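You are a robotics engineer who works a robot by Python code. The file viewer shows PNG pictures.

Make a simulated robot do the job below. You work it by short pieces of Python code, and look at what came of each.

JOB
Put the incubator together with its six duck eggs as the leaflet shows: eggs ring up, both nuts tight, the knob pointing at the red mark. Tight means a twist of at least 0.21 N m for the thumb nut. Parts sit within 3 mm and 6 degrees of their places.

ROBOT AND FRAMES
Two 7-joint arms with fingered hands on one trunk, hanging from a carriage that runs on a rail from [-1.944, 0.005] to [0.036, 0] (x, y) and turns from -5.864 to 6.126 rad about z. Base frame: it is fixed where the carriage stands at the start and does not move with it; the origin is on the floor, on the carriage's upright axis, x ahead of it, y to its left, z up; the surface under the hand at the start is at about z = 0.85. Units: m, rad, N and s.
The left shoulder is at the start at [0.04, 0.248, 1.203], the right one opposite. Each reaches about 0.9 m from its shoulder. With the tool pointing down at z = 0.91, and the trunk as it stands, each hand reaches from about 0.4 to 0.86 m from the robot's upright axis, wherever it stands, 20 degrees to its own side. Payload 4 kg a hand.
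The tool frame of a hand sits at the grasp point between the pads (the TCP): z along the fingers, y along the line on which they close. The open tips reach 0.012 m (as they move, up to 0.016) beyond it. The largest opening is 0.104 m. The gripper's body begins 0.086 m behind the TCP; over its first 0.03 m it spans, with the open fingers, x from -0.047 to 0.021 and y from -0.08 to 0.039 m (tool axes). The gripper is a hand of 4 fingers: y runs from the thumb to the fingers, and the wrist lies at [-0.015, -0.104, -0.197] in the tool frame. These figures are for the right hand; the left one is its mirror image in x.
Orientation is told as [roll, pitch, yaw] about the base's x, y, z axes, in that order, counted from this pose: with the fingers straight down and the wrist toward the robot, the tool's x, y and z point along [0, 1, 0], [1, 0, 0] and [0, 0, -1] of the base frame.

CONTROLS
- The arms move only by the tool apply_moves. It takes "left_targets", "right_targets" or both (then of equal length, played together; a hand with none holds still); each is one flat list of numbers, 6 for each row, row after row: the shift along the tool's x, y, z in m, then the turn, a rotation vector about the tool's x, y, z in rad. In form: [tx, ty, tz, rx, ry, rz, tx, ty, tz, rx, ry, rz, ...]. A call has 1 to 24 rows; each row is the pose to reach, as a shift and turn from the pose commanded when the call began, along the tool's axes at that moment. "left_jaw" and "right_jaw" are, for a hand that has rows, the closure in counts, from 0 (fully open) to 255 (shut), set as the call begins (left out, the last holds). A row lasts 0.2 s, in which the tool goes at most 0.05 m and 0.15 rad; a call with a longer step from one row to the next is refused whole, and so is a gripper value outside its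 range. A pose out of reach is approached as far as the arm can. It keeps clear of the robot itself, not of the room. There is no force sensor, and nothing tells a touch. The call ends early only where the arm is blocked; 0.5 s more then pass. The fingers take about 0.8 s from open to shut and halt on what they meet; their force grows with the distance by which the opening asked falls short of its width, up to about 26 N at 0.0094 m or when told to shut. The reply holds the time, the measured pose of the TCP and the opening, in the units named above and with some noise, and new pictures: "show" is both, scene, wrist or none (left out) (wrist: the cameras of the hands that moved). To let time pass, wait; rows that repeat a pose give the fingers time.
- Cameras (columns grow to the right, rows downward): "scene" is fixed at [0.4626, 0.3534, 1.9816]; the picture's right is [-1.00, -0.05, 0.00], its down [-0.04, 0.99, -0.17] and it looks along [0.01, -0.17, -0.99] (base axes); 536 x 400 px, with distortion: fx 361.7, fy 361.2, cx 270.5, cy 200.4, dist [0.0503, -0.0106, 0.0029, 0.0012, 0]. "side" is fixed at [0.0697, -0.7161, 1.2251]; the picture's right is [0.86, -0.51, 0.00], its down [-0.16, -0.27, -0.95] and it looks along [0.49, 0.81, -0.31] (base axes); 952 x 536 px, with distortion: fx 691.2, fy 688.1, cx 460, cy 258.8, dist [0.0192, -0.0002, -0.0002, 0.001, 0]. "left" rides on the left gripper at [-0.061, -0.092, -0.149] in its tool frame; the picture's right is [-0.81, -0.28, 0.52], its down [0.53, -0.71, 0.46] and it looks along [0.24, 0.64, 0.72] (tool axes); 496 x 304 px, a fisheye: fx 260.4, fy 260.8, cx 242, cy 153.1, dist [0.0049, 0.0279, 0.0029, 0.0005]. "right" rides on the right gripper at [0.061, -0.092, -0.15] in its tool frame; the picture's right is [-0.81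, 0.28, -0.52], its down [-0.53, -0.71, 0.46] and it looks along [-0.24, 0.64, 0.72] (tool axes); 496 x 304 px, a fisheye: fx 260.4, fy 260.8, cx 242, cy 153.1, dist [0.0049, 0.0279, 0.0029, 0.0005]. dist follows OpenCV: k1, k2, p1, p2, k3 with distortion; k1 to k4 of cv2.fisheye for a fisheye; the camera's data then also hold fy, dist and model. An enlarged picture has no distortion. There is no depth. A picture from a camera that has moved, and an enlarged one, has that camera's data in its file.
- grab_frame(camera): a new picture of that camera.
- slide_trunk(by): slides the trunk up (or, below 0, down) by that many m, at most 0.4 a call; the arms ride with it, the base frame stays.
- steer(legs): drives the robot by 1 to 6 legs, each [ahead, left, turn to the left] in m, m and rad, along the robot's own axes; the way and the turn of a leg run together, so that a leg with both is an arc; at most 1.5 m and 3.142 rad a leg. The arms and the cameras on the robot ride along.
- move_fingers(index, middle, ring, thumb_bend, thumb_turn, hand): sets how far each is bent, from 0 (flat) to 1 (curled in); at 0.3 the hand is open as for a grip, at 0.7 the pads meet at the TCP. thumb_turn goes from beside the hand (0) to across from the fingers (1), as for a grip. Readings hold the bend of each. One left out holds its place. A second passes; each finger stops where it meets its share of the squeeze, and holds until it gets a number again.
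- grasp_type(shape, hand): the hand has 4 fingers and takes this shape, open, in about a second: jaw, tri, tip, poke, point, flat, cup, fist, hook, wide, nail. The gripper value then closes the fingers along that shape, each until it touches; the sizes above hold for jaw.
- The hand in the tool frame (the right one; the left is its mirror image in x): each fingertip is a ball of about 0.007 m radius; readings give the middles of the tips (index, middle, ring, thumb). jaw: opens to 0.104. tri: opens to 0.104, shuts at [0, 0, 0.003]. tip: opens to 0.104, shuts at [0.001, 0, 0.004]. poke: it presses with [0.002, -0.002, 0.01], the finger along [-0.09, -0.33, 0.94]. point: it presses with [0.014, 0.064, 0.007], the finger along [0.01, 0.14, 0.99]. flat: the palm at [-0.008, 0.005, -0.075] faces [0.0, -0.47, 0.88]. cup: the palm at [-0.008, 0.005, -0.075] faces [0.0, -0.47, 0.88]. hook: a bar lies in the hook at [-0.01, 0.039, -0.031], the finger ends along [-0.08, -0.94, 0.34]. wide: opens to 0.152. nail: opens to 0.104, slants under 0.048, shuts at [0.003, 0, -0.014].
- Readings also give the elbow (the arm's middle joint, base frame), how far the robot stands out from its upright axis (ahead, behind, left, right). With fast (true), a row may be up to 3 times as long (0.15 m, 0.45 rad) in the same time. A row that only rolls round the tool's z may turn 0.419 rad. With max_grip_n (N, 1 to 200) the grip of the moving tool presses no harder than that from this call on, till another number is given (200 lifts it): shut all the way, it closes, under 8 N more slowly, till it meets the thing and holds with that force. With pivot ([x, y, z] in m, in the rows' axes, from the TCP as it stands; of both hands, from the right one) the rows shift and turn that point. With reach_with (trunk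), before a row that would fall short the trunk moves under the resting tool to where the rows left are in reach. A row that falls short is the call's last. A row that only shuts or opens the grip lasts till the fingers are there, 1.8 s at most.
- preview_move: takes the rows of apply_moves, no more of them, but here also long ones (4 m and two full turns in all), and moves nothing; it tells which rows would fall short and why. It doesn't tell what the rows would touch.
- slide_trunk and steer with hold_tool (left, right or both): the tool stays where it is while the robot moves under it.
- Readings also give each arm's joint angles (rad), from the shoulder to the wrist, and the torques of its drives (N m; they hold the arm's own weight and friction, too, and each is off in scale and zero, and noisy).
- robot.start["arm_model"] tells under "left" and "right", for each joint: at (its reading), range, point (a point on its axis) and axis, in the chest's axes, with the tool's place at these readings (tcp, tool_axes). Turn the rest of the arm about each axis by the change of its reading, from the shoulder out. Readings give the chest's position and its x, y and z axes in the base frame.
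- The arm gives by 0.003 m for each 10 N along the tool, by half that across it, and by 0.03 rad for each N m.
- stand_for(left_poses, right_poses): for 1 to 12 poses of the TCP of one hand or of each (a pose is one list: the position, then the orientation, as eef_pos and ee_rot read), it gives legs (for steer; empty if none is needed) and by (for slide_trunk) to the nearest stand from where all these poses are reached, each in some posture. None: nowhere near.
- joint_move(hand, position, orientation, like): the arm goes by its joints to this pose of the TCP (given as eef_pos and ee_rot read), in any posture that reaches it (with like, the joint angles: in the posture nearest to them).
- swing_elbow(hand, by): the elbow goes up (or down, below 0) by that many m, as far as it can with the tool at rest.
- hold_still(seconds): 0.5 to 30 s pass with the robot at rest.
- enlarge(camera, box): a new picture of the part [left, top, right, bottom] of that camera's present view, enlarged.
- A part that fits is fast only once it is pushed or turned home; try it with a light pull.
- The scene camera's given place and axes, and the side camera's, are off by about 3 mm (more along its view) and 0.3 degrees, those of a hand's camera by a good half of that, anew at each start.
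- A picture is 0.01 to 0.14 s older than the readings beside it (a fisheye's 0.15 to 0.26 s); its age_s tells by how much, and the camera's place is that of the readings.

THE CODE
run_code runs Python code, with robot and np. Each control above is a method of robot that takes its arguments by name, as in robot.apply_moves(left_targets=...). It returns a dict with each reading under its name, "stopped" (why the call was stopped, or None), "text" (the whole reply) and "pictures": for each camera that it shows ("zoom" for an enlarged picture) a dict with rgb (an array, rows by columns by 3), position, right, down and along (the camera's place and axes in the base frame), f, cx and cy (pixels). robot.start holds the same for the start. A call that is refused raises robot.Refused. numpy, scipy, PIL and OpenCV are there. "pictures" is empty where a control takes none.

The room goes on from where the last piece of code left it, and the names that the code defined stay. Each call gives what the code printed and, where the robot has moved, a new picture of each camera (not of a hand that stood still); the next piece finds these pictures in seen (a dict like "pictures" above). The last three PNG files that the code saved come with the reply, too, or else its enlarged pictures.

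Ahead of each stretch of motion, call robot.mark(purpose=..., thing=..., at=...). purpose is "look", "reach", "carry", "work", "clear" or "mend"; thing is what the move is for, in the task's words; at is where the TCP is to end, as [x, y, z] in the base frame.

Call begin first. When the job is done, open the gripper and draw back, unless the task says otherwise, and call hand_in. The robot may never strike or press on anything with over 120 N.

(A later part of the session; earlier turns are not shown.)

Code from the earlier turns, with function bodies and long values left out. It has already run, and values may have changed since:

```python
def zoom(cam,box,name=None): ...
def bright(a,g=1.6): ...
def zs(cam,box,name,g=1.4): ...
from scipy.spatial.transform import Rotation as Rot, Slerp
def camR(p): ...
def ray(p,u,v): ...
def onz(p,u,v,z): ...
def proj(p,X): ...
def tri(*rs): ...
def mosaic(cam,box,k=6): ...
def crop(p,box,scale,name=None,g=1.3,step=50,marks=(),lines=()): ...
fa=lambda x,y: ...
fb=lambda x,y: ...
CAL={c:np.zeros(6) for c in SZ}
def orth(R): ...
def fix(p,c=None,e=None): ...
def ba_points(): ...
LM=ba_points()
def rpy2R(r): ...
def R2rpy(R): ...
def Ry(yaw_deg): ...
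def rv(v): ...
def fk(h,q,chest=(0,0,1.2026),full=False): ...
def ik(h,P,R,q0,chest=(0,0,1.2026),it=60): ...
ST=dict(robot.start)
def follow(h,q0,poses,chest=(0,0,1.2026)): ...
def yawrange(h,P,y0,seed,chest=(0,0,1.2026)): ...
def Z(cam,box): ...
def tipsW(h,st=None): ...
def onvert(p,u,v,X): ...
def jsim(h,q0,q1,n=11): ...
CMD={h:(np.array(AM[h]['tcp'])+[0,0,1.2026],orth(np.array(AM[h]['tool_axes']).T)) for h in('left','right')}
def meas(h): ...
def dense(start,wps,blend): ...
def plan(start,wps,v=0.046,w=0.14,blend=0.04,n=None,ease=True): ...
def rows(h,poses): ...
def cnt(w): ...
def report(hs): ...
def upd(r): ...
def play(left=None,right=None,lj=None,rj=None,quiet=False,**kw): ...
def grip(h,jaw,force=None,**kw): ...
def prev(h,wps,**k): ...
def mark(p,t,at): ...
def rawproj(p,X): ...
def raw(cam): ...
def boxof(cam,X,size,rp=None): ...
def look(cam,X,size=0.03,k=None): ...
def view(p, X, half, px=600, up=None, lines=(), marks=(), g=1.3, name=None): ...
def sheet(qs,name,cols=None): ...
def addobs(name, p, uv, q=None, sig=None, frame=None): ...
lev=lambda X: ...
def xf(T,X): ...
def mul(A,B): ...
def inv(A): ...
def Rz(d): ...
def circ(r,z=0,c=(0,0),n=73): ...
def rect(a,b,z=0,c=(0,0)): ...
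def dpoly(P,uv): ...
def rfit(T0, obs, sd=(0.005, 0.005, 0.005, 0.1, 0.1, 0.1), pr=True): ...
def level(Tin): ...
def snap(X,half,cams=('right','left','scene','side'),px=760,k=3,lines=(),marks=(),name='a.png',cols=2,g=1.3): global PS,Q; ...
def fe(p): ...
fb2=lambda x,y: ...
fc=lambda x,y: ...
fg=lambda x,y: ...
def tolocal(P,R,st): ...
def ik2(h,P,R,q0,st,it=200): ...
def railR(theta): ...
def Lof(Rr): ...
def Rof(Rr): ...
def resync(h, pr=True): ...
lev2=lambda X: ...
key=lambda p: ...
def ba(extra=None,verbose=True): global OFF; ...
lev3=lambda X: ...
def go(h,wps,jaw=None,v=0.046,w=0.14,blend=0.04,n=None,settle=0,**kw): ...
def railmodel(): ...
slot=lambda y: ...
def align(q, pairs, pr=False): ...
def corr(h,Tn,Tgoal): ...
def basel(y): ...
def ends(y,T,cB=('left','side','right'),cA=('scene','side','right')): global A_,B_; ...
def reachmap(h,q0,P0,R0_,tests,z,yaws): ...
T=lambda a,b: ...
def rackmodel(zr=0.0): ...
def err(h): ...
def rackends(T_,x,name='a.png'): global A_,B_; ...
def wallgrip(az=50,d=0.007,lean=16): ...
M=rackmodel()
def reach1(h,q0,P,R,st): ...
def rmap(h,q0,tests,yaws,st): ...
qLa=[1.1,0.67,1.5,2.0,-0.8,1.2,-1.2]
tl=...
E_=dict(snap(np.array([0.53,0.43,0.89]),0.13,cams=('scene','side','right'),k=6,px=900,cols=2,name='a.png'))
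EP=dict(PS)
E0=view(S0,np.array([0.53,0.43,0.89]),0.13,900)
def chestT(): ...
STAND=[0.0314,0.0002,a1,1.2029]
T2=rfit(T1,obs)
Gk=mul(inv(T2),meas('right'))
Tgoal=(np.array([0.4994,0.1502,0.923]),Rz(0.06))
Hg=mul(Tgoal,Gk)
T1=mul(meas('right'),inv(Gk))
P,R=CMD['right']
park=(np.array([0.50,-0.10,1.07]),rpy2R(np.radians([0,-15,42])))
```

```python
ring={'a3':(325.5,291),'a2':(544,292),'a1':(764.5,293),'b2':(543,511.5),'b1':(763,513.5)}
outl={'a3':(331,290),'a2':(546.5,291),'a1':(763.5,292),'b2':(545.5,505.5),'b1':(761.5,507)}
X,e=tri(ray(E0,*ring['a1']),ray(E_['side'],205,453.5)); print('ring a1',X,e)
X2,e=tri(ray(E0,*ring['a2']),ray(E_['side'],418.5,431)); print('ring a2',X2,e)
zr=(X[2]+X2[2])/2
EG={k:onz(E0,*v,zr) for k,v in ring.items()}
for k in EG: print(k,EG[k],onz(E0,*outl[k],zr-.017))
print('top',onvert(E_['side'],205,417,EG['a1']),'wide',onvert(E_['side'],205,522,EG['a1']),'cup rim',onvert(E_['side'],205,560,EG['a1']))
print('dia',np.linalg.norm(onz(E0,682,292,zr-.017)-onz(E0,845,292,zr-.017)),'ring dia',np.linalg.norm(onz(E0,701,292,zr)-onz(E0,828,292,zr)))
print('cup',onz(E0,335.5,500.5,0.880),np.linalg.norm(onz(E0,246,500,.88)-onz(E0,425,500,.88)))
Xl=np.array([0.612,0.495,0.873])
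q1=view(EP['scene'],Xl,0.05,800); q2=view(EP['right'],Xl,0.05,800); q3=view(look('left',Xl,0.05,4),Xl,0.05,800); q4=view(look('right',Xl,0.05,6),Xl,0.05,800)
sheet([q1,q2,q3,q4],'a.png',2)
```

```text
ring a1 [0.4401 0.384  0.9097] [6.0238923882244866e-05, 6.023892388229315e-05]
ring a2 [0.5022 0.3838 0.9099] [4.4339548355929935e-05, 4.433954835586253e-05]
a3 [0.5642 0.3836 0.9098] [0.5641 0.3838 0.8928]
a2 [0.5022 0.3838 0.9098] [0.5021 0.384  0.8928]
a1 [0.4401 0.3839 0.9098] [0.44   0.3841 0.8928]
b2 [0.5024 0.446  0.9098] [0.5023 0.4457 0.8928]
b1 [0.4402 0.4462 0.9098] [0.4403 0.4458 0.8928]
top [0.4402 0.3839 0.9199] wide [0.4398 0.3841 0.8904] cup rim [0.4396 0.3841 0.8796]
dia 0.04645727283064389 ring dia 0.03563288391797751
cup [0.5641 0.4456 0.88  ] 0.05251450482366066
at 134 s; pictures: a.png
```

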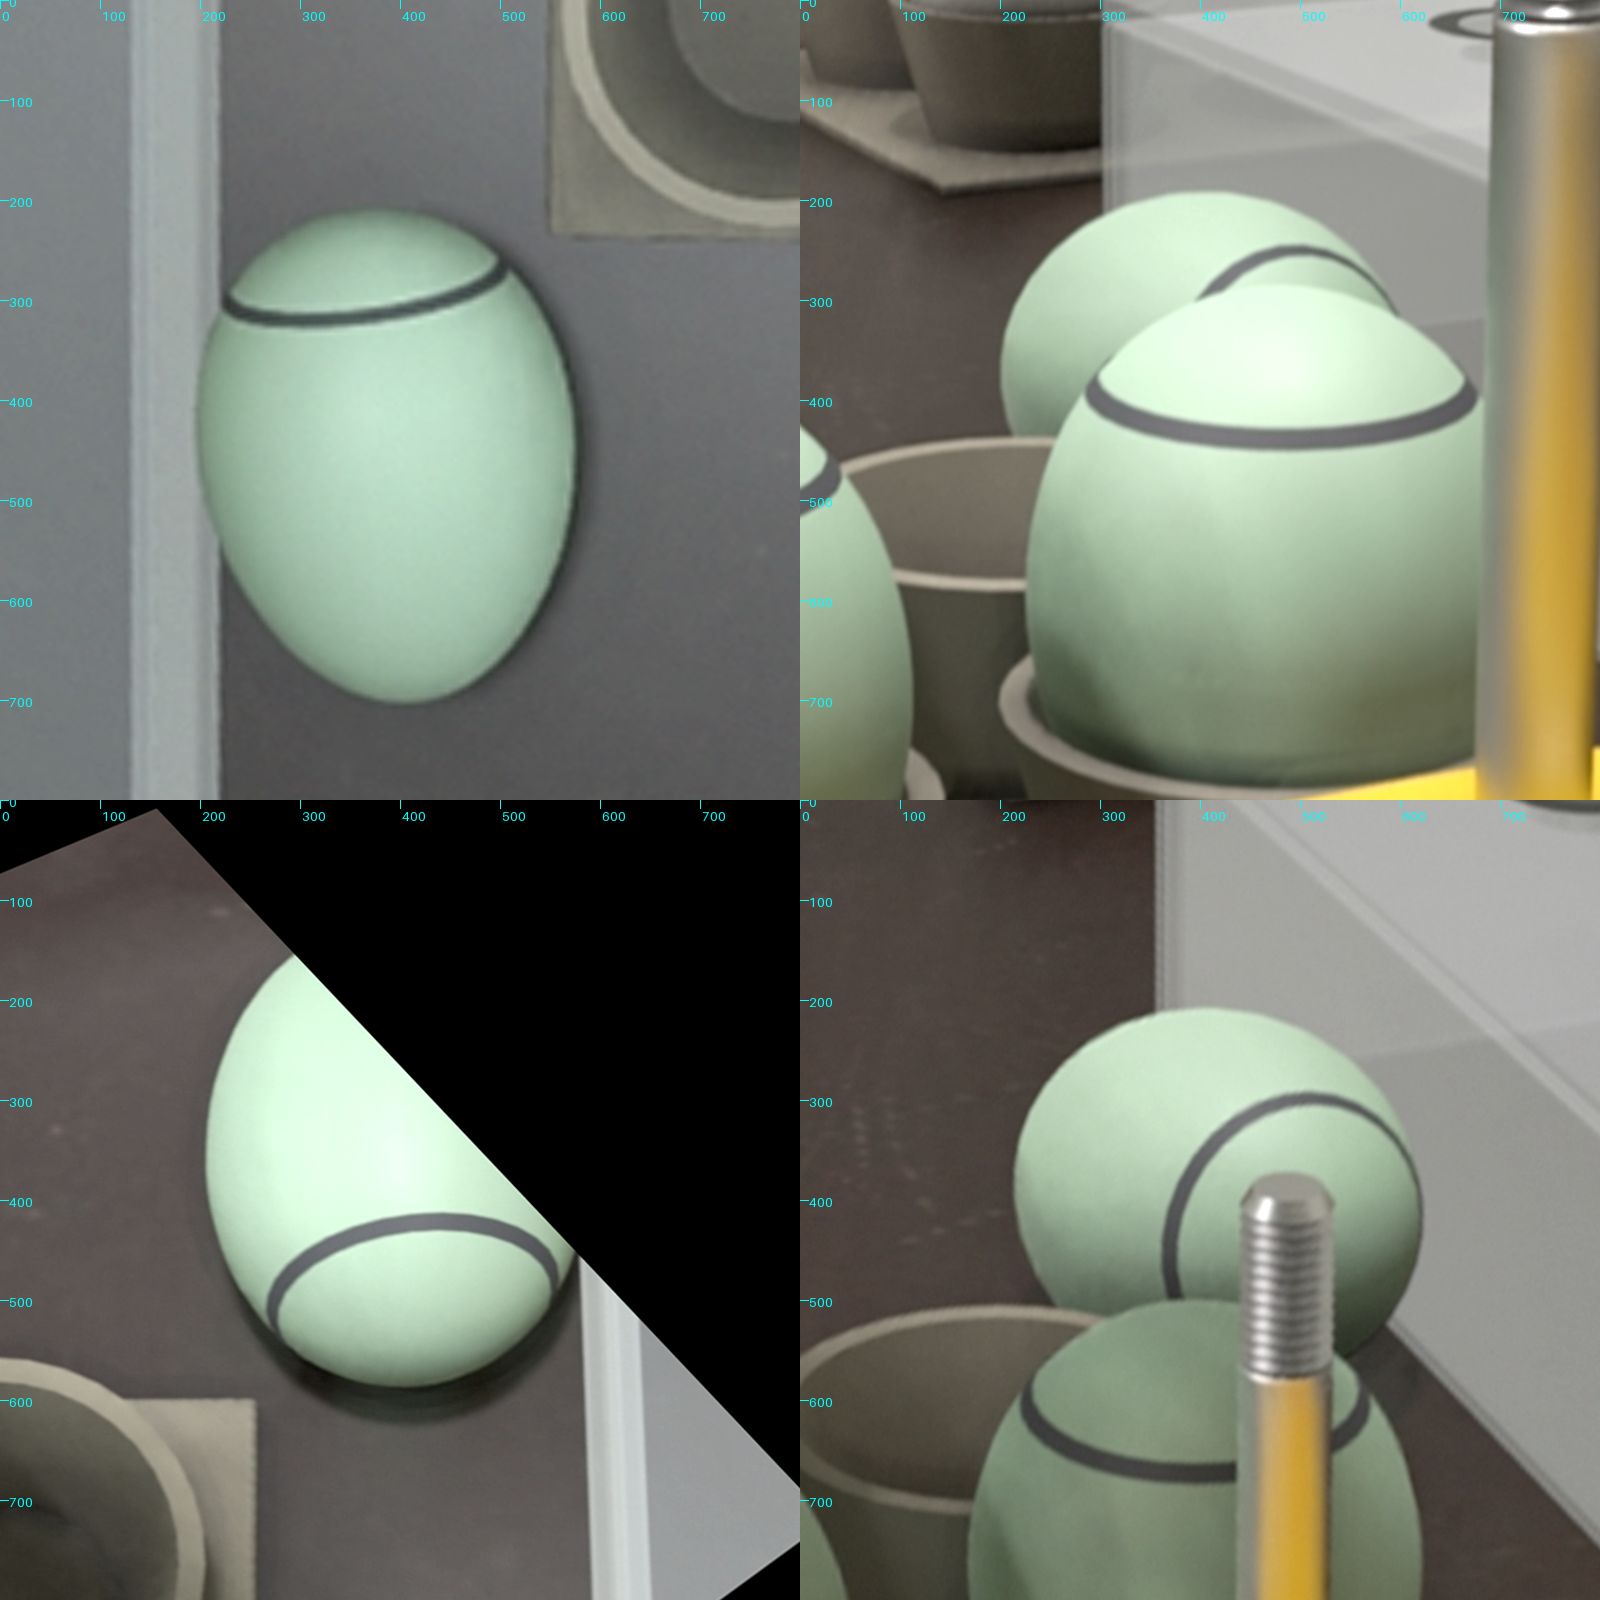

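```python
Hl=meas('left'); Hr=meas('right')
Xc=xf(Hl,[0,-0.03,-0.07])
ax=[xf(Hl,[[0,y,z] for z in(0.01,-0.2)]) for y in(-.1,-.05,0,.05)]+[xf(Hl,[[0,y,z] for y in(-.1,.06)]) for z in(0,-.05,-.1,-.15,-.2)]
snap(Xc,0.14,cams=('scene','right'),k=4,px=900,lines=ax,cols=2)
print(np.degrees(R2rpy(Hl[1])),Hl[1])
```

```text
[ 0.4011 60.2179 75.9169] [[-0.9684  0.1209 -0.218 ]
 [ 0.2492  0.4818 -0.8401]
 [ 0.0035 -0.8679 -0.4967]]
at 134 s; pictures: a.png
```

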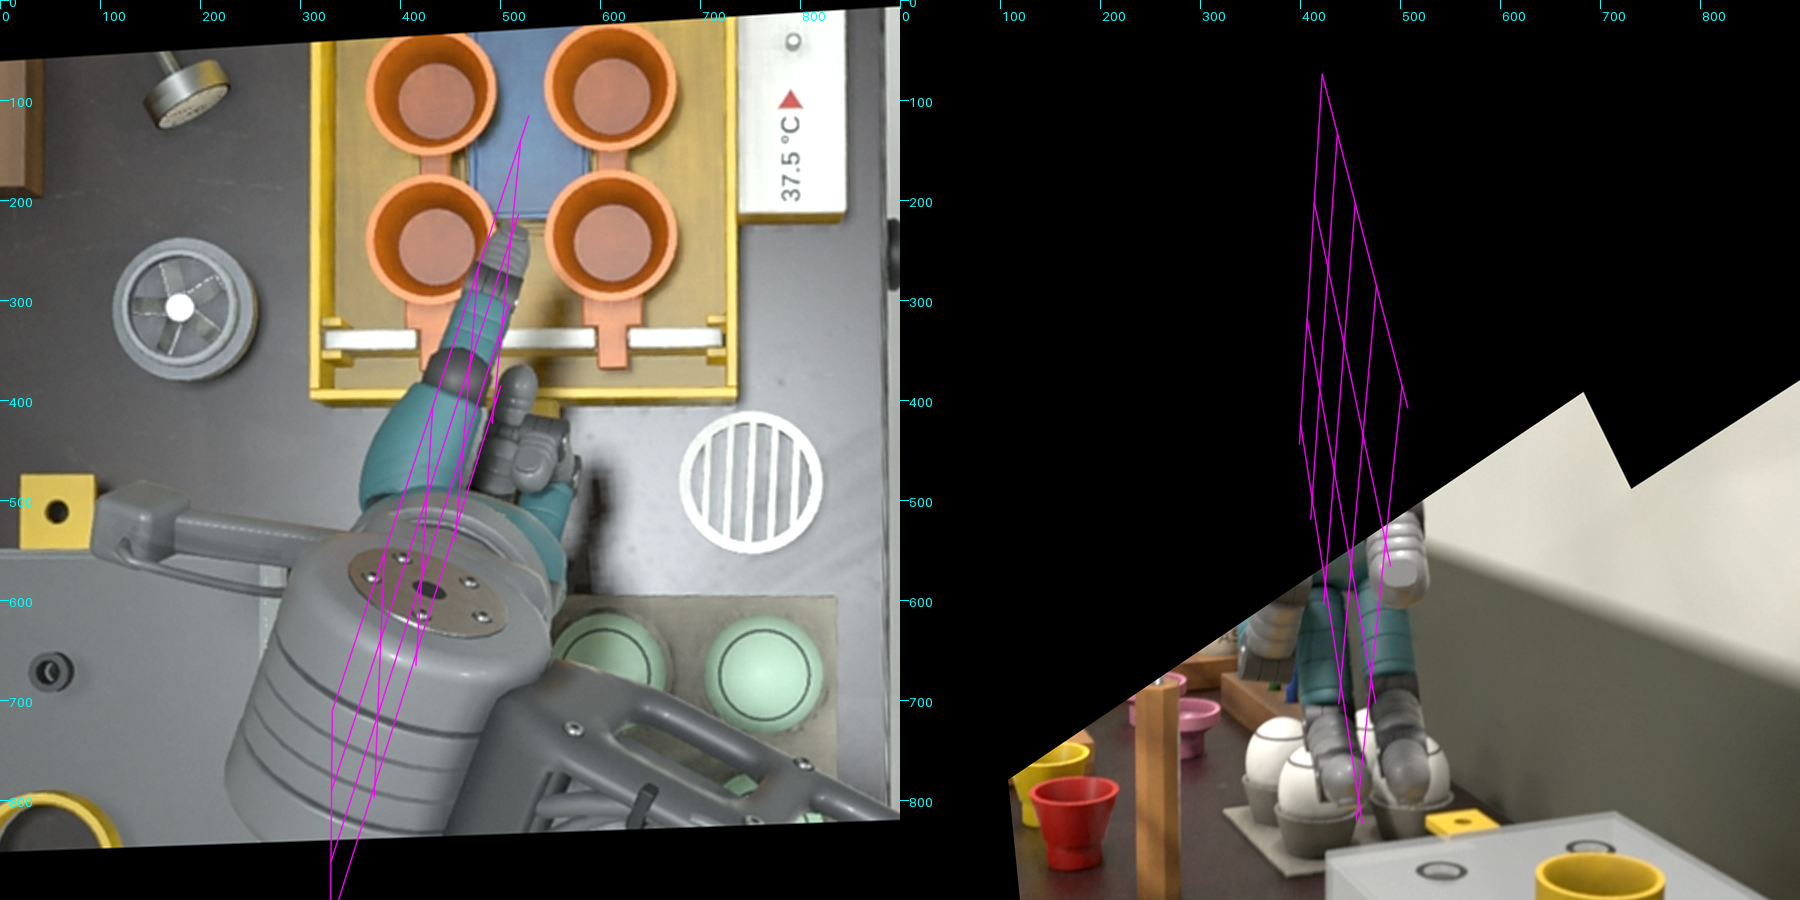

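```python
def handmodel(h,w,shape='tri'):
    s_=-1 if h=='right' else 1; a=w/2+0.0075; k=(w-0.06)
    caps=[]
    for x0,x1 in((-.009,-.010),(.008,.012)):
        pts=[(x0,a,.0036),(x0,a+.010-k*.12,-.012),(x1,.056+k*.22,-.040),(x1,.026,-.083)]
        caps+=[(pts[i],pts[i+1],r) for i,r in enumerate((.008,.0095,.0105))]
    pts=[(.025,-.007,-.056),(.028,.008,-.043),(.033,.033,-.047),(.034,.022,-.085)] if shape=='tri' else [(.027,a,0),(.029,a+.010,-.014),(.033,.056+k*.22,-.042),(.034,.022,-.085)]
    caps+=[(pts[i],pts[i+1],r) for i,r in enumerate((.008,.0095,.0105))]
    pts=[(0,-a,.0028),(0,-a-.006+k*.1,-.016),(0,-.048-k*.22,-.045),(0,-.045,-.10)]
    caps+=[(pts[i],pts[i+1],r) for i,r in enumerate((.008,.0105,.018))]
    caps+=[((-.003,.02,-.095),(-.0,-.04,-.135),.02),((.028,.018,-.095),(.025,-.04,-.135),.02),((.015,-.055,-.135),(.015,-.104,-.197),.04),((.015,-.104,-.197),(.015,-.104,-.197),.06),((-.061,-.092,-.149),(-.061,-.096,-.16),.02),((-.061,-.096,-.16),(0,-.08,-.17),.012)]
    return [(np.array(p)*[s_,1,1],np.array(q)*[s_,1,1],r) for p,q,r in caps]
def handballs(h,w,shape='tri'):
    B=[]
    for p,q,r in handmodel(h,w,shape):
        n=max(2,int(np.linalg.norm(q-p)/(r*.6))+1)
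        B+=[np.r_[p+(q-p)*t,r] for t in np.linspace(0,1,n)]
    return np.array(B)
hm=handmodel('left',0.0607)
ln=[xf(Hl,[p,q]) for p,q,r in hm[:12]]
Xc=xf(Hl,[0,0,-0.03])
snap(Xc,0.075,cams=('left','right'),k=3,px=800,lines=ln,cols=2)
```

```text
at 134 s; pictures: a.png
```

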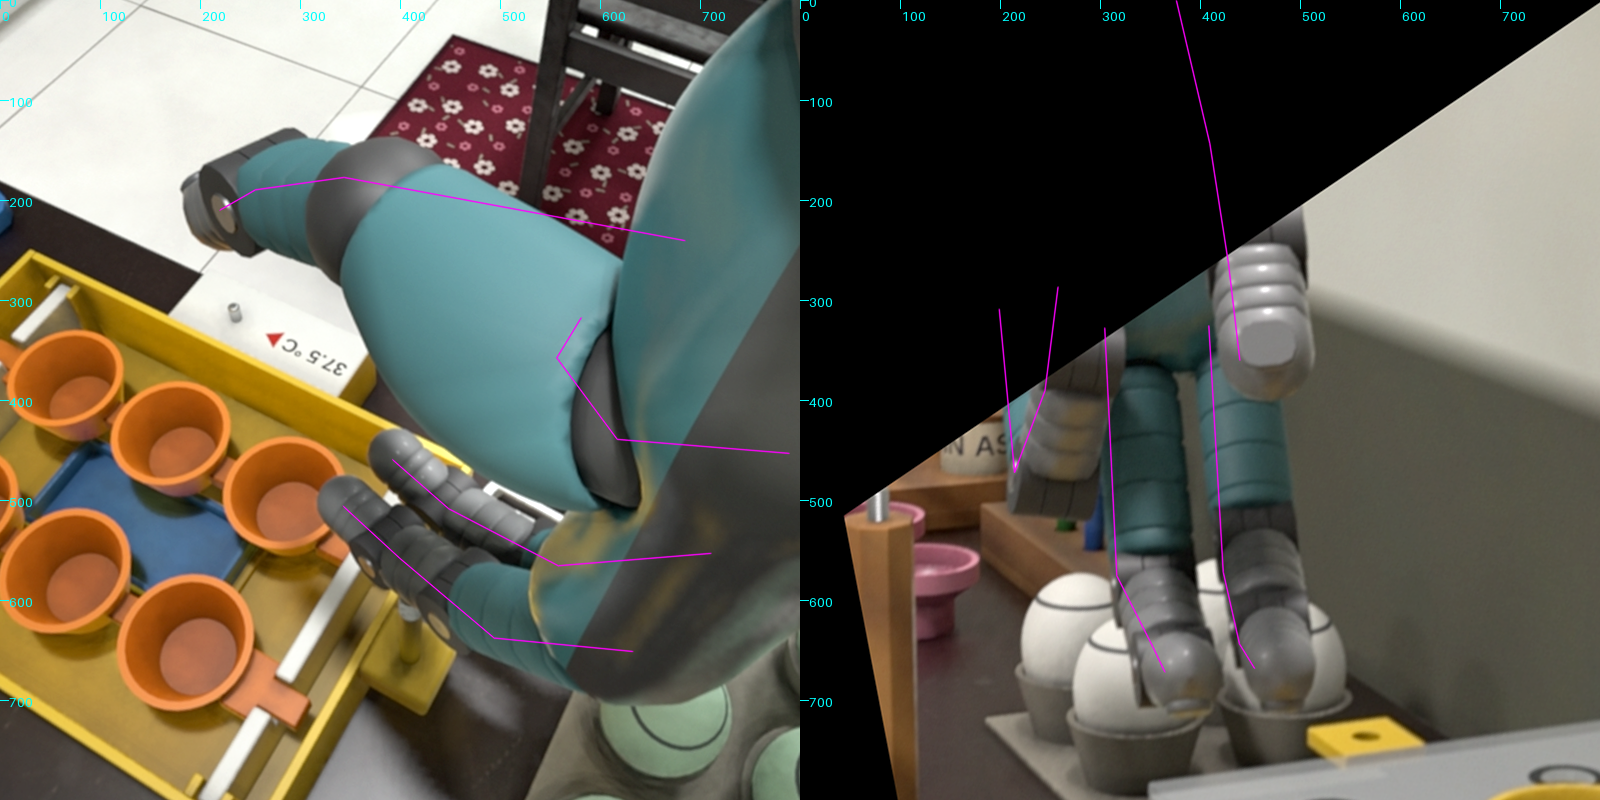

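```python
def ontool(q,u,v,Hh,x):
    o,d=ray(q,u,v); Hi=inv(Hh); o=xf(Hi,o); d=Hi[1]@d; return o+d*(x-o[0])/d[0]
for n,uv,x in(('DIP',(372,570),-.018),('PIP',(440,627),-.0185),('thIP',(223,208),-.0095),('thMCP',(372,205),-.003)): print(n,ontool(Q['left'],*uv,Hl,x))
```

```text
DIP [-0.018   0.0386 -0.0178]
PIP [-0.0185  0.0436 -0.0378]
thIP [-0.0095 -0.0467 -0.0227]
thMCP [-0.003  -0.0463 -0.054 ]
at 134 s; pictures: none, as the robot has not moved
```

```python
def handmodel(h,w,shape='tri'):
    s_=-1 if h=='right' else 1; a=w/2+0.0075; k=(w-0.06)
    caps=[]
    for x0,x1 in((-.009,-.010),(.008,.012)):
        pts=[(x0,a,.0036),(x0,a+.004-k*.16,-.017),(x1,.046+k*.3,-.038),(x1,.026,-.083)]
        caps+=[(pts[i],pts[i+1],r) for i,r in enumerate((.0085,.0098,.0105))]
    pts=[(.025,-.007,-.056),(.028,.008,-.043),(.033,.03,-.047),(.034,.022,-.085)] if shape=='tri' else [(.027,a,0),(.029,a+.004-k*.16,-.019),(.033,.046+k*.3,-.04),(.034,.022,-.085)]
    caps+=[(pts[i],pts[i+1],r) for i,r in enumerate((.0085,.0098,.0105))]
    pts=[(0,-a,.0028),(0,-a-.008+k*.15,-.021),(0,-.046-k*.25,-.054),(0,-.042,-.10)]
    caps+=[(pts[i],pts[i+1],r) for i,r in enumerate((.0085,.0105,.018))]
    caps+=[((-.003,.02,-.095),(-.0,-.04,-.135),.02),((.028,.018,-.095),(.025,-.04,-.135),.02),((.015,-.055,-.135),(.015,-.104,-.197),.04),((.015,-.104,-.197),(.015,-.104,-.197),.06),((-.061,-.092,-.149),(-.061,-.096,-.16),.02),((-.061,-.096,-.16),(0,-.08,-.17),.012)]
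    return [(np.array(p)*[s_,1,1],np.array(q)*[s_,1,1],r) for p,q,r in caps]
def sbox(c,hw):
    c=np.array(c);hw=np.array(hw)
    def f(X):
        d=np.abs(X-c)-hw; return np.linalg.norm(np.maximum(d,0),axis=1)+np.minimum(d.max(1),0)
    return f
def scyl(c,r,z0,z1):
    def f(X):
        d=np.stack([np.linalg.norm(X[:,:2]-np.array(c[:2]),axis=1)-r,np.abs(X[:,2]-(z0+z1)/2)-(z1-z0)/2],1); return np.linalg.norm(np.maximum(d,0),axis=1)+np.minimum(d.max(1),0)
    return f
def segg(c):
    c=np.array(c)
    return lambda X:np.minimum(np.linalg.norm(X-c,axis=1)-.0233,np.linalg.norm(X-c-[0,0,.006],axis=1)-.021)
CART={k:np.array([v[0],v[1],0.893]) for k,v in EG.items()}
CUP={n+str(i+1):np.array([x,0.1502+dy,0.9165]) for n,x in(('N',0.4994),('F',0.5714)) for i,dy in enumerate((-.06,0,.06))}
WORLD={'table':lambda X:np.where(X[:,0]>0.33,X[:,2]-0.85,1),'wall':lambda X:0.84-X[:,0],'lid':sbox((.7225,.4595,.878),(.085,.125,.0285)),'collar':scyl((.7225,.4595),.032,.9,.927),
'base':sbox((.535,.15,.878),(.085,.125,.028)),'ctl':sbox((.427,.15,.87),(.023,.05,.02)),'studL':scyl((.535,.29),.004,.85,.978),'studR':scyl((.5343,.01),.004,.85,.978),
'blkL':sbox((.535,.29,.895),(.014,.016,.0115)),'blkR':sbox((.5343,.01,.895),(.014,.016,.0115)),'post':scyl((.581,.688),.015,.85,1.10),'cream':scyl((.469,.691),.025,.85,.90),'carton':sbox((.502,.415,.865),(.088,.057,.015)),
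'fan':scyl((.675,.238),.036,.85,.90),'grille':scyl((.444,.308),.03,.85,.865),'block':sbox((.773,.155,.868),(.03,.03,.018))}
def clear(h,T_,w,extra={},shape='tri',skip=(),world=None):
    B=handballs(h,w,shape); X=xf(T_,B[:,:3]); o={k:float((f(X)-B[:,3]).min()) for k,f in {**(world or WORLD),**extra}.items() if k not in skip}
    k=min(o,key=o.get); return round(o[k]*1000,1),k
def eggH(X,yaw,roll=0,dz=0.0):
    # hand on an egg whose widest circle has its middle at X; roll>0: the hand leans to its +x side
    R=Ry(yaw)@rv([0,-np.radians(roll),0]); return (np.array(X)-(0.0033+dz)*R[:,2]+[0,0,0]-0.0006*R[:,1],R)
print(eggH([0,0,0],0,45)[1][:,2])
qLb=[1.1,0.67,1.5,2.0,2.3,-1.2,1.9]
for c in('N1','N3','F1','F3'):
    ex={k:segg(v) for k,v in CUP.items() if k!=c}
    for roll in(35,45,-35,-45):
        out=[]
        for yaw in range(-150,91,15):
            T_=eggH(CUP[c],yaw,roll); cl=clear('left',T_,0.058,ex,skip=('base',))
            if cl[0]>1: 
                e=reach1('left',qLb,*T_,STAND)[1]; out.append('%d:%.0f%s'%(yaw,cl[0],'' if e<1e-3 else '(x%.0f)'%(e*1000)))
        print(c,roll,' '.join(out))
```

```text
[ 0.     -0.7071 -0.7071]
N1 35 -120:2
N1 45 -120:2
N1 -35 -150:9 -60:2 -45:11 -30:8 -15:4 0:4(x360)
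N1 -45 -60:2 -45:11 -30:9 -15:5(x317)
N3 35 15:4 30:7 45:11 60:2
N3 45 15:4 30:8 45:11 60:2
N3 -35 -150:5 -135:5 -30:2 -15:4 0:4(x268)
N3 -45 -150:4 -135:6 -15:5(x222) 0:4(x268)
F1 35 -150:7(x26) -135:11(x20) -120:2(x8) -30:7
F1 45 -150:8(x53) -135:11(x48) -120:2(x35)
F1 -35 -60:2 -45:6 0:1(x373) 15:3(x85) 30:7(x135) 45:5(x161)
F1 -45 -60:2 30:5(x299) 45:6(x135)
F3 35 -45:4 -30:6 -15:3 0:1 60:2
F3 45 -45:5 -30:4 60:2
F3 -35 0:1(x204) 15:6(x202) 30:9(x154)
F3 -45 0:1(x222) 15:5(x221)
at 134 s; pictures: none, as the robot has not moved
```

```python
Xe=onz(q1,386,437,0.8733); print('lying egg',Xe)
for yaw in(-83,97):
    for roll in(0,15,30,45,-15,-30,-45):
        for pitch in(0,):
            T_=eggH(Xe+[-0.0004,0.0035,0],yaw,roll); 
            print(yaw,roll,clear('left',T_,0.075,{k:segg(v) for k,v in CART.items() if 0}),[np.round(reach1('left',qq,*T_,STAND)[1]*1000) for qq in(qLb,qLa)],np.round(reach1('left',qLb,*T_,STAND)[0],2))
for X in([0.56,0.52],[0.55,0.53],[0.57,0.51]):
  for yaw in(-15,0,15):
    for roll in(-45,-55):
        T_=eggH(X+[0.8733],yaw,roll); q,e=reach1('left',qLb,*T_,STAND)
        print(X,yaw,roll,clear('left',T_,0.062),round(e*1000),np.round(q,2))
```

```text
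lying egg [0.6137 0.4997 0.8733]
-83 0 (-2.1, 'lid') [np.float64(55.0), np.float64(607.0)] [-1.12  2.17  0.45  1.14  2.83 -1.08 -1.91]
-83 15 (-10.6, 'lid') [np.float64(89.0), np.float64(413.0)] [-1.12  2.24  0.42  1.09  2.83 -1.23 -1.76]
-83 30 (-17.7, 'lid') [np.float64(77.0), np.float64(385.0)] [ 1.44  0.65 -2.25  0.34  2.81 -1.82 -1.71]
-83 45 (-31.5, 'lid') [np.float64(115.0), np.float64(364.0)] [ 1.33  0.52 -2.23  0.12  2.83 -1.98 -1.61]
-83 -15 (2.5, 'lid') [np.float64(29.0), np.float64(53.0)] [-1.12  2.07  0.5   1.22  2.83 -0.91 -2.08]
-83 -30 (3.0, 'carton') [np.float64(17.0), np.float64(65.0)] [-1.12  1.92  0.56  1.35  2.83 -0.72 -2.29]
-83 -45 (-2.9, 'carton') [np.float64(25.0), np.float64(3.0)] [-1.12  1.75  0.62  1.52  2.83 -0.53 -2.53]
97 0 (7.4, 'lid') [np.float64(51.0), np.float64(0.0)] [ 1.89 -0.18  2.54  1.39  2.83 -0.57  1.89]
97 15 (10.2, 'lid') [np.float64(17.0), np.float64(0.0)] [ 1.94 -0.22  2.54  1.57  2.83 -0.28  2.07]
97 30 (10.4, 'lid') [np.float64(0.0), np.float64(0.0)] [ 0.47 -0.23  0.58  1.71 -0.81 -1.23  1.21]
97 45 (5.8, 'carton') [np.float64(0.0), np.float64(132.0)] [ 0.42 -0.37  0.71  1.8  -0.74 -0.9   1.23]
97 -15 (-1.6, 'lid') [np.float64(71.0), np.float64(0.0)] [ 1.79 -0.11  2.54  1.11  2.83 -0.94  1.66]
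97 -30 (-11.1, 'lid') [np.float64(75.0), np.float64(0.0)] [ 1.6   0.01  2.54  0.66  2.83 -1.39  1.4 ]
97 -45 (-17.6, 'lid') [np.float64(75.0), np.float64(46.0)] [ 1.44  0.1   2.54  0.31  2.83 -1.74  1.17]
[0.56, 0.52] -15 -45 (3.7, 'carton') 0 [ 1.98 -0.16  2.54  1.95 -0.12 -0.77  2.9 ]
[0.56, 0.52] -15 -55 (-2.1, 'carton') 0 [ 1.89 -0.25  2.54  1.96  0.15 -0.84  2.71]
[0.56, 0.52] 0 -45 (8.2, 'table') 0 [ 1.95 -0.27  2.54  1.89  0.2  -0.52  2.89]
[0.56, 0.52] 0 -55 (7.3, 'table') 0 [ 1.88 -0.35  2.54  1.88  0.54 -0.57  2.59]
[0.56, 0.52] 15 -45 (8.2, 'table') 0 [ 1.93 -0.32  2.54  1.79  0.85 -0.29  2.46]
[0.56, 0.52] 15 -55 (3.8, 'studL') 2 [ 1.85 -0.37  2.54  1.74  1.25 -0.39  2.04]
[0.55, 0.53] -15 -45 (8.2, 'table') 0 [ 1.99 -0.12  2.54  1.96 -0.14 -0.8   2.87]
[0.55, 0.53] -15 -55 (1.3, 'carton') 0 [ 1.9  -0.22  2.54  1.98  0.12 -0.88  2.7 ]
[0.55, 0.53] 0 -45 (8.2, 'table') 0 [ 1.96 -0.24  2.54  1.91  0.17 -0.55  2.88]
[0.55, 0.53] 0 -55 (7.3, 'table') 0 [ 1.88 -0.33  2.54  1.9   0.5  -0.6   2.61]
[0.55, 0.53] 15 -45 (8.2, 'table') 0 [ 1.93 -0.3   2.54  1.81  0.75 -0.31  2.54]
[0.55, 0.53] 15 -55 (7.3, 'table') 0 [ 1.86 -0.36  2.54  1.77  1.16 -0.41  2.13]
[0.57, 0.51] -15 -45 (6.4, 'carton') 0 [ 1.97 -0.2   2.54  1.93 -0.11 -0.74  2.92]
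[0.57, 0.51] -15 -55 (4.7, 'carton') 0 [ 1.89 -0.29  2.54  1.94  0.18 -0.81  2.71]
[0.57, 0.51] 0 -45 (8.2, 'table') 0 [ 1.94 -0.3   2.54  1.87  0.23 -0.48  2.88]
[0.57, 0.51] 0 -55 (6.0, 'carton') 2 [ 1.87 -0.37  2.54  1.85  0.58 -0.54  2.56]
[0.57, 0.51] 15 -45 (3.2, 'lid') 0 [ 1.92 -0.35  2.54  1.76  0.96 -0.27  2.37]
[0.57, 0.51] 15 -55 (-8.9, 'studL') 8 [ 1.85 -0.37  2.54  1.69  1.35 -0.38  1.95]
at 134 s; pictures: none, as the robot has not moved
```

```python
for h,q in(('right',[1.358,1.105,-1.25,2.325,1.117,-0.935,0.602]),('left',[1.358,1.105,1.25,2.325,-1.117,0.935,-0.602]),('left',[1.358,1.105,-1.25,2.325,1.117,-0.935,0.602]),('left',[1.358,1.105,1.25,2.325,-1.117,-0.935,-0.602]),('left',[1.358,1.105,1.25,2.325,1.117,-0.935,0.602])):
    P,R,pts,ax=fk(h,q,full=True); print(h,q,'elbow',pts[3],'wrist',pts[5],'tcp',P,np.round(np.degrees(R2rpy(R))))
    print(np.round(ax,2).tolist())
```

```text
right [1.358, 1.105, -1.25, 2.325, 1.117, -0.935, 0.602] elbow [ 0.21   -0.525   1.1758] wrist [ 0.3625 -0.2118  1.2323] tcp [ 0.4669 -0.0997  1.0693] [ -0. -15.  42.]
[[0.0, -1.0, 0.0], [-0.21, 0.0, -0.98], [0.44, -0.89, -0.09], [-0.07, -0.14, 0.99], [0.35, 0.92, 0.16], [0.81, -0.39, 0.45], [0.59, 0.52, -0.61]]
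left [1.358, 1.105, 1.25, 2.325, -1.117, 0.935, -0.602] elbow [0.1589 0.5513 1.1868] wrist [-0.1482  0.4745  1.3425] tcp [-0.2063  0.3361  1.5083] [-129.  -52.   -6.]
[[0.0, -1.0, 0.0], [0.21, 0.0, 0.98], [-0.44, -0.89, 0.09], [0.48, -0.14, 0.87], [0.86, 0.3, -0.42], [0.03, 0.79, 0.62], [0.09, 0.61, -0.78]]
left [1.358, 1.105, -1.25, 2.325, 1.117, -0.935, 0.602] elbow [0.21   0.525  1.1758] wrist [0.3624 0.2119 1.2323] tcp [0.4669 0.0998 1.0694] [  0. -15. -42.]
[[0.0, -1.0, 0.0], [0.21, 0.0, 0.98], [-0.44, -0.89, 0.09], [0.07, -0.14, -0.99], [-0.35, 0.92, -0.16], [-0.81, -0.39, -0.45], [-0.59, 0.52, 0.61]]
left [1.358, 1.105, 1.25, 2.325, -1.117, -0.935, -0.602] elbow [0.1589 0.5513 1.1868] wrist [-0.1482  0.4745  1.3425] tcp [-0.3375  0.5461  1.2474] [ -7. -36. 170.]
[[0.0, -1.0, 0.0], [0.21, 0.0, 0.98], [-0.44, -0.89, 0.09], [0.48, -0.14, 0.87], [0.86, 0.3, -0.42], [0.03, 0.79, 0.62], [0.92, -0.26, 0.29]]
left [1.358, 1.105, 1.25, 2.325, 1.117, -0.935, 0.602] elbow [0.1589 0.5513 1.1868] wrist [-0.1481  0.4745  1.3426] tcp [-0.169   0.4649  1.5651] [-180.  -23.  169.]
[[0.0, -1.0, 0.0], [0.21, 0.0, 0.98], [-0.44, -0.89, 0.09], [0.48, -0.14, 0.87], [0.86, 0.3, -0.42], [0.39, -0.91, 0.14], [0.24, -0.05, -0.97]]
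at 134 s; pictures: none, as the robot has not moved
```

```python
qL=[1.2,0.8,-1.45,2.0,0.8,-1.1,1.0]
rmap('left',qL,tl,range(-150,121,30),STAND)
def rq(T_,q0=qL):
    q,e=reach1('left',q0,*T_,STAND); return round(e*1000),np.round(q,2).tolist()
for yaw in(-83,97):
    for roll in(0,15,30,-15,-30):
        T_=eggH(Xe+[-0.0004,0.0035,0],yaw,roll); print(yaw,roll,clear('left',T_,0.075),rq(T_))
for X in([0.555,0.525],):
  for yaw in(-15,0,15):
    for roll in(-45,-55):
        T_=eggH(X+[0.8733],yaw,roll); print(X,yaw,roll,clear('left',T_,0.062),rq(T_))
for c,yaws,rolls in(('N3',(15,30,45),(35,45)),('F3',(-45,-30),(35,45))):
    for yaw in yaws:
        for roll in rolls: print(c,yaw,roll,rq(eggH(CUP[c],yaw,roll)))
```

```text
egg1     -150:ok -120:ok  -90:ok  -60:ok  -30:ok    0:ok   30:ok   60:ok   90:ok  120:ok
egg3     -150:ok -120:ok  -90:ok  -60:ok  -30:ok    0:ok   30:ok   60:ok   90:ok  120:ok
lying    -150:22 -120:14  -90:ok  -60:ok  -30:ok    0:ok   30:ok   60:ok   90:ok  120:ok
cupF     -150:ok -120:ok  -90:ok  -60:ok  -30:ok    0:ok   30:ok   60:ok   90:ok  120:ok
cupN     -150:ok -120:ok  -90:ok  -60:ok  -30:ok    0:ok   30:ok   60:ok   90:ok  120:47
lid      -150:98 -120:91  -90:55  -60:13  -30:ok    0:ok   30:ok   60:ok   90:ok  120:26
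lidput   -150:ok -120:ok  -90:ok  -60:ok  -30:ok    0:ok   30:ok   60:ok   90:ok  120:ok
nut      -150:ok -120:ok  -90:ok  -60:ok  -30:ok    0:ok   30:ok   60:ok   90:40  120:67
studL    -150:ok -120:ok  -90:ok  -60:ok  -30:ok    0:ok   30:ok   60:ok   90:ok  120:ok
fan      -150:31 -120: 4  -90:ok  -60:ok  -30:ok    0:ok   30:ok   60:ok   90:ok  120:ok
therm    -150:40 -120: 9  -90:ok  -60:ok  -30:ok    0:ok   30:ok   60:ok   90:ok  120:15
-83 0 (-2.1, 'lid') (0, [1.26, 0.86, -1.33, 0.57, 2.1, -1.54, -1.82])
-83 15 (-10.6, 'lid') (33, [1.3, 0.7, -1.26, 0.31, 1.94, -1.79, -1.74])
-83 30 (-17.7, 'lid') (75, [1.36, 0.55, -1.27, 0.06, 1.84, -1.98, -1.7])
-83 -15 (2.5, 'lid') (0, [1.16, 1.13, -1.33, 1.01, 2.19, -1.21, -1.87])
-83 -30 (3.0, 'carton') (0, [1.1, 1.29, -1.38, 1.26, 2.34, -0.9, -2.07])
97 0 (7.4, 'lid') (0, [1.15, 0.92, -1.29, 1.3, 0.77, -1.75, 2.03])
97 15 (10.2, 'lid') (0, [1.05, 1.06, -1.24, 1.54, 0.66, -1.62, 2.27])
97 30 (10.4, 'lid') (0, [0.92, 1.15, -1.21, 1.71, 0.48, -1.48, 2.52])
97 -15 (-1.6, 'lid') (0, [1.25, 0.75, -1.36, 0.97, 0.84, -1.85, 1.78])
97 -30 (-11.1, 'lid') (0, [1.33, 0.38, -1.49, 0.27, 0.85, -1.82, 1.39])
[0.555, 0.525] -15 -45 (5.9, 'carton') (0, [1.16, 1.45, -1.63, 1.96, 0.22, -0.92, 0.63])
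[0.555, 0.525] -15 -55 (-1.2, 'carton') (0, [1.16, 1.4, -1.7, 1.97, 0.02, -1.06, 0.69])
[0.555, 0.525] 0 -45 (8.2, 'table') (0, [1.2, 1.33, -1.64, 1.9, 0.28, -1.2, 0.76])
[0.555, 0.525] 0 -55 (6.5, 'carton') (0, [1.21, 1.26, -1.72, 1.89, 0.14, -1.34, 0.76])
[0.555, 0.525] 15 -45 (8.2, 'table') (0, [1.23, 1.21, -1.64, 1.8, 0.37, -1.44, 0.88])
[0.555, 0.525] 15 -55 (7.3, 'table') (0, [1.25, 1.12, -1.72, 1.76, 0.28, -1.56, 0.85])
N3 15 35 (0, [0.88, 1.4, -1.29, 2.32, 0.55, -0.69, 1.78])
N3 15 45 (0, [0.76, 1.45, -1.25, 2.29, 0.41, -0.46, 1.97])
N3 30 35 (0, [0.85, 1.33, -1.28, 2.4, 0.34, -1.0, 2.12])
N3 30 45 (0, [0.72, 1.4, -1.24, 2.39, 0.13, -0.8, 2.34])
N3 45 35 (0, [0.84, 1.21, -1.29, 2.43, 0.24, -1.34, 2.33])
N3 45 45 (0, [0.71, 1.27, -1.26, 2.44, 0.04, -1.18, 2.51])
F3 -45 35 (0, [1.1, 0.97, -1.26, 1.45, 2.13, -1.06, -0.39])
F3 -45 45 (0, [1.06, 0.91, -1.21, 1.31, 2.26, -1.17, -0.43])
F3 -30 35 (0, [1.07, 1.09, -1.28, 1.64, 2.01, -0.81, -0.1])
F3 -30 45 (0, [0.99, 1.05, -1.2, 1.53, 2.21, -0.88, -0.22])
at 134 s; pictures: none, as the robot has not moved
```

```python
order=[('a3','F1'),('a2','F2'),('b2','F3'),('a1','N1'),('b1','N2')]
inC=dict(CART); inR={}
for e,c in order:
    del inC[e]
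    print(e,c,'pick',[(y,clear('left',eggH(CART[e],y),0.062,{k:segg(v) for k,v in inC.items()})) for y in(-45,-30,-15,0,30)])
    print('    put',[(y,clear('left',eggH(CUP[c],y),0.058,{k:segg(v) for k,v in inR.items()},skip=('base',))) for y in(-45,-30,-15,0,30)])
    inR[c]=CUP[c]
q0=np.array(ST['left_joint angles'])
ALL={k:segg(v) for k,v in CART.items()}
for P,yaw in(((.564,.384,1.03),-35),((.50,.45,1.06),-35),((.44,.446,1.03),-35),((.44,.384,1.03),-35),((.564,.384,1.08),-35)):
    q1_,e=reach1('left',qL,P,Ry(yaw),STAND); out=[]
    for t in np.linspace(0,1,11):
        p,r=fk('left',q0+(q1_-q0)*t,(STAND[0],0,STAND[3])); out.append((np.round(p,2).tolist(),clear('left',(p,r),0.06,ALL)))
    print(P,np.round(q1_,2)); print('  ',out)
```

```text
a3 F1 pick [(-45, (5.0, 'carton')), (-30, (2.2, 'a2')), (-15, (-6.3, 'a2')), (0, (-9.9, 'a2')), (30, (2.4, 'a2'))]
    put [(-45, (45.5, 'blkR')), (-30, (55.1, 'blkR')), (-15, (57.7, 'table')), (0, (56.6, 'blkR')), (30, (35.2, 'studR'))]
a2 F2 pick [(-45, (4.2, 'carton')), (-30, (2.3, 'a1')), (-15, (-6.2, 'a1')), (0, (-9.8, 'a1')), (30, (2.5, 'a1'))]
    put [(-45, (2.3, 'F1')), (-30, (11.6, 'F1')), (-15, (21.2, 'F1')), (0, (30.6, 'F1')), (30, (20.6, 'F1'))]
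b2 F3 pick [(-45, (4.2, 'carton')), (-30, (2.3, 'b1')), (-15, (-6.1, 'b1')), (0, (-9.7, 'b1')), (30, (2.6, 'b1'))]
    put [(-45, (2.3, 'F2')), (-30, (11.6, 'F2')), (-15, (21.2, 'F2')), (0, (29.6, 'fan')), (30, (20.6, 'F2'))]
a1 N1 pick [(-45, (4.2, 'carton')), (-30, (4.2, 'carton')), (-15, (4.2, 'carton')), (0, (4.2, 'carton')), (30, (4.2, 'carton'))]
    put [(-45, (13.6, 'F1')), (-30, (6.3, 'F1')), (-15, (2.8, 'F1')), (0, (4.4, 'F1')), (30, (5.6, 'F1'))]
b1 N2 pick [(-45, (4.2, 'carton')), (-30, (4.2, 'carton')), (-15, (4.2, 'carton')), (0, (4.2, 'carton')), (30, (4.2, 'carton'))]
    put [(-45, (2.3, 'N1')), (-30, (6.3, 'F2')), (-15, (2.8, 'F2')), (0, (4.4, 'F2')), (30, (5.6, 'F2'))]
(0.564, 0.384, 1.03) [ 1.37  1.41 -1.29  1.81  1.71 -1.03 -0.25]
   [([0.53, 0.26, 1.08], (60.1, 'studL')), ([0.53, 0.32, 1.09], (86.6, 'studL')), ([0.52, 0.38, 1.1], (125.9, 'studL')), ([0.51, 0.42, 1.1], (138.8, 'b2')), ([0.5, 0.45, 1.09], (131.6, 'b2')), ([0.49, 0.46, 1.07], (121.0, 'b2')), ([0.49, 0.46, 1.05], (107.8, 'b2')), ([0.5, 0.45, 1.04], (98.1, 'b2')), ([0.52, 0.43, 1.03], (96.5, 'a3')), ([0.54, 0.41, 1.02], (90.9, 'a3')), ([0.56, 0.38, 1.03], (85.2, 'studL'))]
(0.5, 0.45, 1.06) [ 1.39  1.64 -1.26  1.88  1.87 -1.1  -0.42]
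   [([0.53, 0.26, 1.08], (60.1, 'studL')), ([0.53, 0.32, 1.1], (85.9, 'studL')), ([0.51, 0.36, 1.11], (122.6, 'studL')), ([0.5, 0.4, 1.11], (155.8, 'studL')), ([0.48, 0.44, 1.11], (157.8, 'b2')), ([0.47, 0.46, 1.1], (149.2, 'post')), ([0.47, 0.47, 1.09], (144.0, 'post')), ([0.46, 0.48, 1.08], (140.7, 'b2')), ([0.47, 0.47, 1.07], (132.1, 'b2')), ([0.48, 0.46, 1.06], (127.9, 'b2')), ([0.5, 0.45, 1.06], (131.9, 'b2'))]
(0.44, 0.446, 1.03) [ 1.35  1.85 -1.32  2.07  1.91 -0.98 -0.46]
   [([0.53, 0.26, 1.08], (60.1, 'studL')), ([0.52, 0.31, 1.09], (77.7, 'studL')), ([0.51, 0.35, 1.1], (106.5, 'studL')), ([0.49, 0.39, 1.1], (136.3, 'studL')), ([0.47, 0.42, 1.1], (148.2, 'b2')), ([0.45, 0.44, 1.1], (145.9, 'b2')), ([0.44, 0.46, 1.08], (140.8, 'b1')), ([0.43, 0.47, 1.07], (129.9, 'b1')), ([0.43, 0.47, 1.05], (117.8, 'b1')), ([0.43, 0.46, 1.04], (107.6, 'b1')), ([0.44, 0.44, 1.03], (101.5, 'b2'))]
(0.44, 0.384, 1.03) [ 1.35  1.8  -1.31  2.21  1.78 -0.95 -0.23]
   [([0.53, 0.26, 1.08], (60.1, 'studL')), ([0.52, 0.31, 1.09], (74.6, 'studL')), ([0.5, 0.34, 1.09], (99.8, 'studL')), ([0.49, 0.38, 1.09], (125.0, 'studL')), ([0.47, 0.4, 1.09], (138.3, 'b2')), ([0.45, 0.42, 1.08], (132.8, 'b2')), ([0.44, 0.43, 1.07], (125.1, 'b1')), ([0.43, 0.43, 1.06], (115.5, 'b1')), ([0.43, 0.42, 1.04], (109.4, 'b1')), ([0.43, 0.4, 1.04], (103.4, 'a1')), ([0.44, 0.38, 1.03], (93.5, 'studL'))]
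(0.564, 0.384, 1.08) [ 1.45  1.39 -1.23  1.79  1.73 -1.15 -0.22]
   [([0.53, 0.26, 1.08], (60.1, 'studL')), ([0.53, 0.32, 1.1], (91.3, 'studL')), ([0.52, 0.38, 1.11], (132.8, 'studL')), ([0.51, 0.42, 1.11], (153.1, 'b2')), ([0.49, 0.45, 1.1], (144.1, 'post')), ([0.49, 0.46, 1.09], (133.4, 'post')), ([0.49, 0.46, 1.08], (133.4, 'post')), ([0.5, 0.45, 1.07], (129.1, 'b2')), ([0.52, 0.43, 1.06], (131.5, 'a3')), ([0.54, 0.41, 1.07], (120.9, 'studL')), ([0.56, 0.38, 1.08], (118.5, 'studL'))]
at 134 s; pictures: none, as the robot has not moved
```

```python
YE=-38
He=eggH(CART['a3'],YE)
mark('reach','egg',He[0])
P=He[0]+[0,0,0.085]; like=reach1('left',qL,P,He[1],STAND)[0]
r=robot.joint_move(hand='left',position=[float(x) for x in P],orientation=[0,0,float(np.radians(YE))],like=[float(x) for x in like]); upd(r); print(r['text'])
CMD['left']=(P,He[1]); report(['left']); resync('left')
```

```text
time: 139.0
left_eef_pos: [0.5629, 0.3835, 0.9812]
left_ee_rot: [-0.002, 0.003, -0.662]
left_width: 0.0607
left_shape: tri
left_bend: [0.47, 0.46, 0.95, 0.46, 1.0]
left_fingertips: [[-0.0089, 0.0363, 0.0036], [0.0078, 0.0389, 0.0036], [0.0249, -0.0071, -0.0559], [-0.0003, -0.0383, 0.0024]]
left_joint angles: [1.21, 1.395, -1.237, 1.791, 1.71, -0.948, -0.346]
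left_joint torques: [10.74, 3.82, 9.31, 0.31, 0.23, 0.63, 0.05]
left_elbow: [0.1551, 0.5627, 1.1837]
right_eef_pos: [0.498, -0.0989, 1.069]
right_ee_rot: [-0.003, -0.264, 0.732]
right_width: 0.0155
right_shape: tri
right_bend: [0.64, 0.64, 0.95, 0.64, 1.0]
right_fingertips: [[0.0096, 0.0152, 0.004], [-0.0094, 0.0135, 0.0037], [-0.0254, -0.0076, -0.056], [0.0002, -0.0152, 0.0034]]
right_joint angles: [1.365, 1.105, -1.262, 2.327, 1.112, -0.932, 0.607]
right_joint torques: [12.94, 1.35, 4.33, -0.05, -0.03, 0.97, 0.34]
right_elbow: [0.2473, -0.523, 1.1808]
trunk travel left (down, up): [-0.325, 0.438]
robot x, y, heading: [0.0327, -0.0059, 0.001]
stands out: [0.598, 0.094, 0.629, 0.595]
chest position: [0.0312, -0.0011, 1.2038]
chest axes: [[1.0, 0.0017, 0.0], [-0.0017, 1.0, -0.0001], [0.0, 0.0001, 1.0]]
left t 139.0 P [0.5629 0.3835 0.9812] rpy [ -0.1   0.2 -37.9] err mm [-0.8 -0.5 -0.1] deg [0.02 0.21 0.07] w 0.0607 q [1.21, 1.395, -1.237, 1.791, 1.71, -0.948, -0.346]
   tips [[-0.0089, 0.0363, 0.0036], [0.0078, 0.0389, 0.0036], [0.0249, -0.0071, -0.0559], [-0.0003, -0.0383, 0.0024]] bend [0.47, 0.46, 0.95, 0.46, 1.0] tq [10.74, 3.82, 9.31, 0.31, 0.23, 0.63, 0.05]
left cmd-meas [ 1.1  0.4 -0.5]
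at 139 s; pictures: scene, left, side
```

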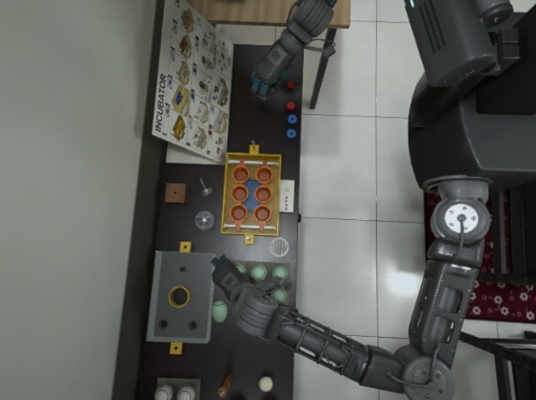

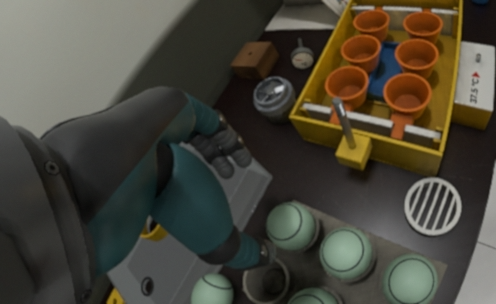

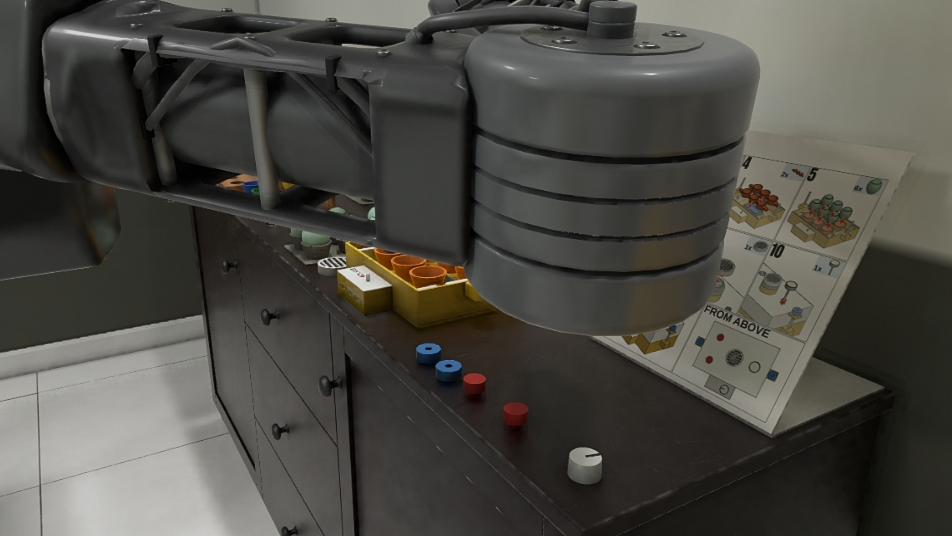

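```python
RINGS=[circ(.0178,0.9098,v[:2]) for v in CART.values()]+[circ(.026,0.880,(0.5641,0.4456))]
W=tipsW('left')
qa=snap(np.array([0.51,0.39,0.90]),0.10,cams=('left',),k=5,px=900,lines=RINGS)['left']
qb=snap(np.array([0.535,0.19,0.90]),0.11,cams=('left',),k=5,px=900,lines=[circ(.026,0.9035,v[:2]) for v in CUP.values()],marks=[LM['studL'],LM['C'],LM['D']])['left']
qc=snap(meas('left')[0],0.06,cams=('right','scene'),k=6,px=900,lines=RINGS,marks=list(W[[0,1,3]])+[LM['studL']])
sheet([qa,qb,qc['right'],qc['scene']],'a.png',2)
print(CAL)
```

```text
{'scene': array([-0.0018, -0.0015, -0.0045,  0.0024, -0.0034,  0.0029]), 'side': array([ 0.0016, -0.0004, -0.0011,  0.    , -0.0029, -0.0011]), 'left': array([-0.0005,  0.0011,  0.0016, -0.0005, -0.0029,  0.0006]), 'right': array([-0.0002,  0.0001, -0.0013,  0.0051,  0.0009,  0.    ])}
at 139 s; pictures: a.png
```

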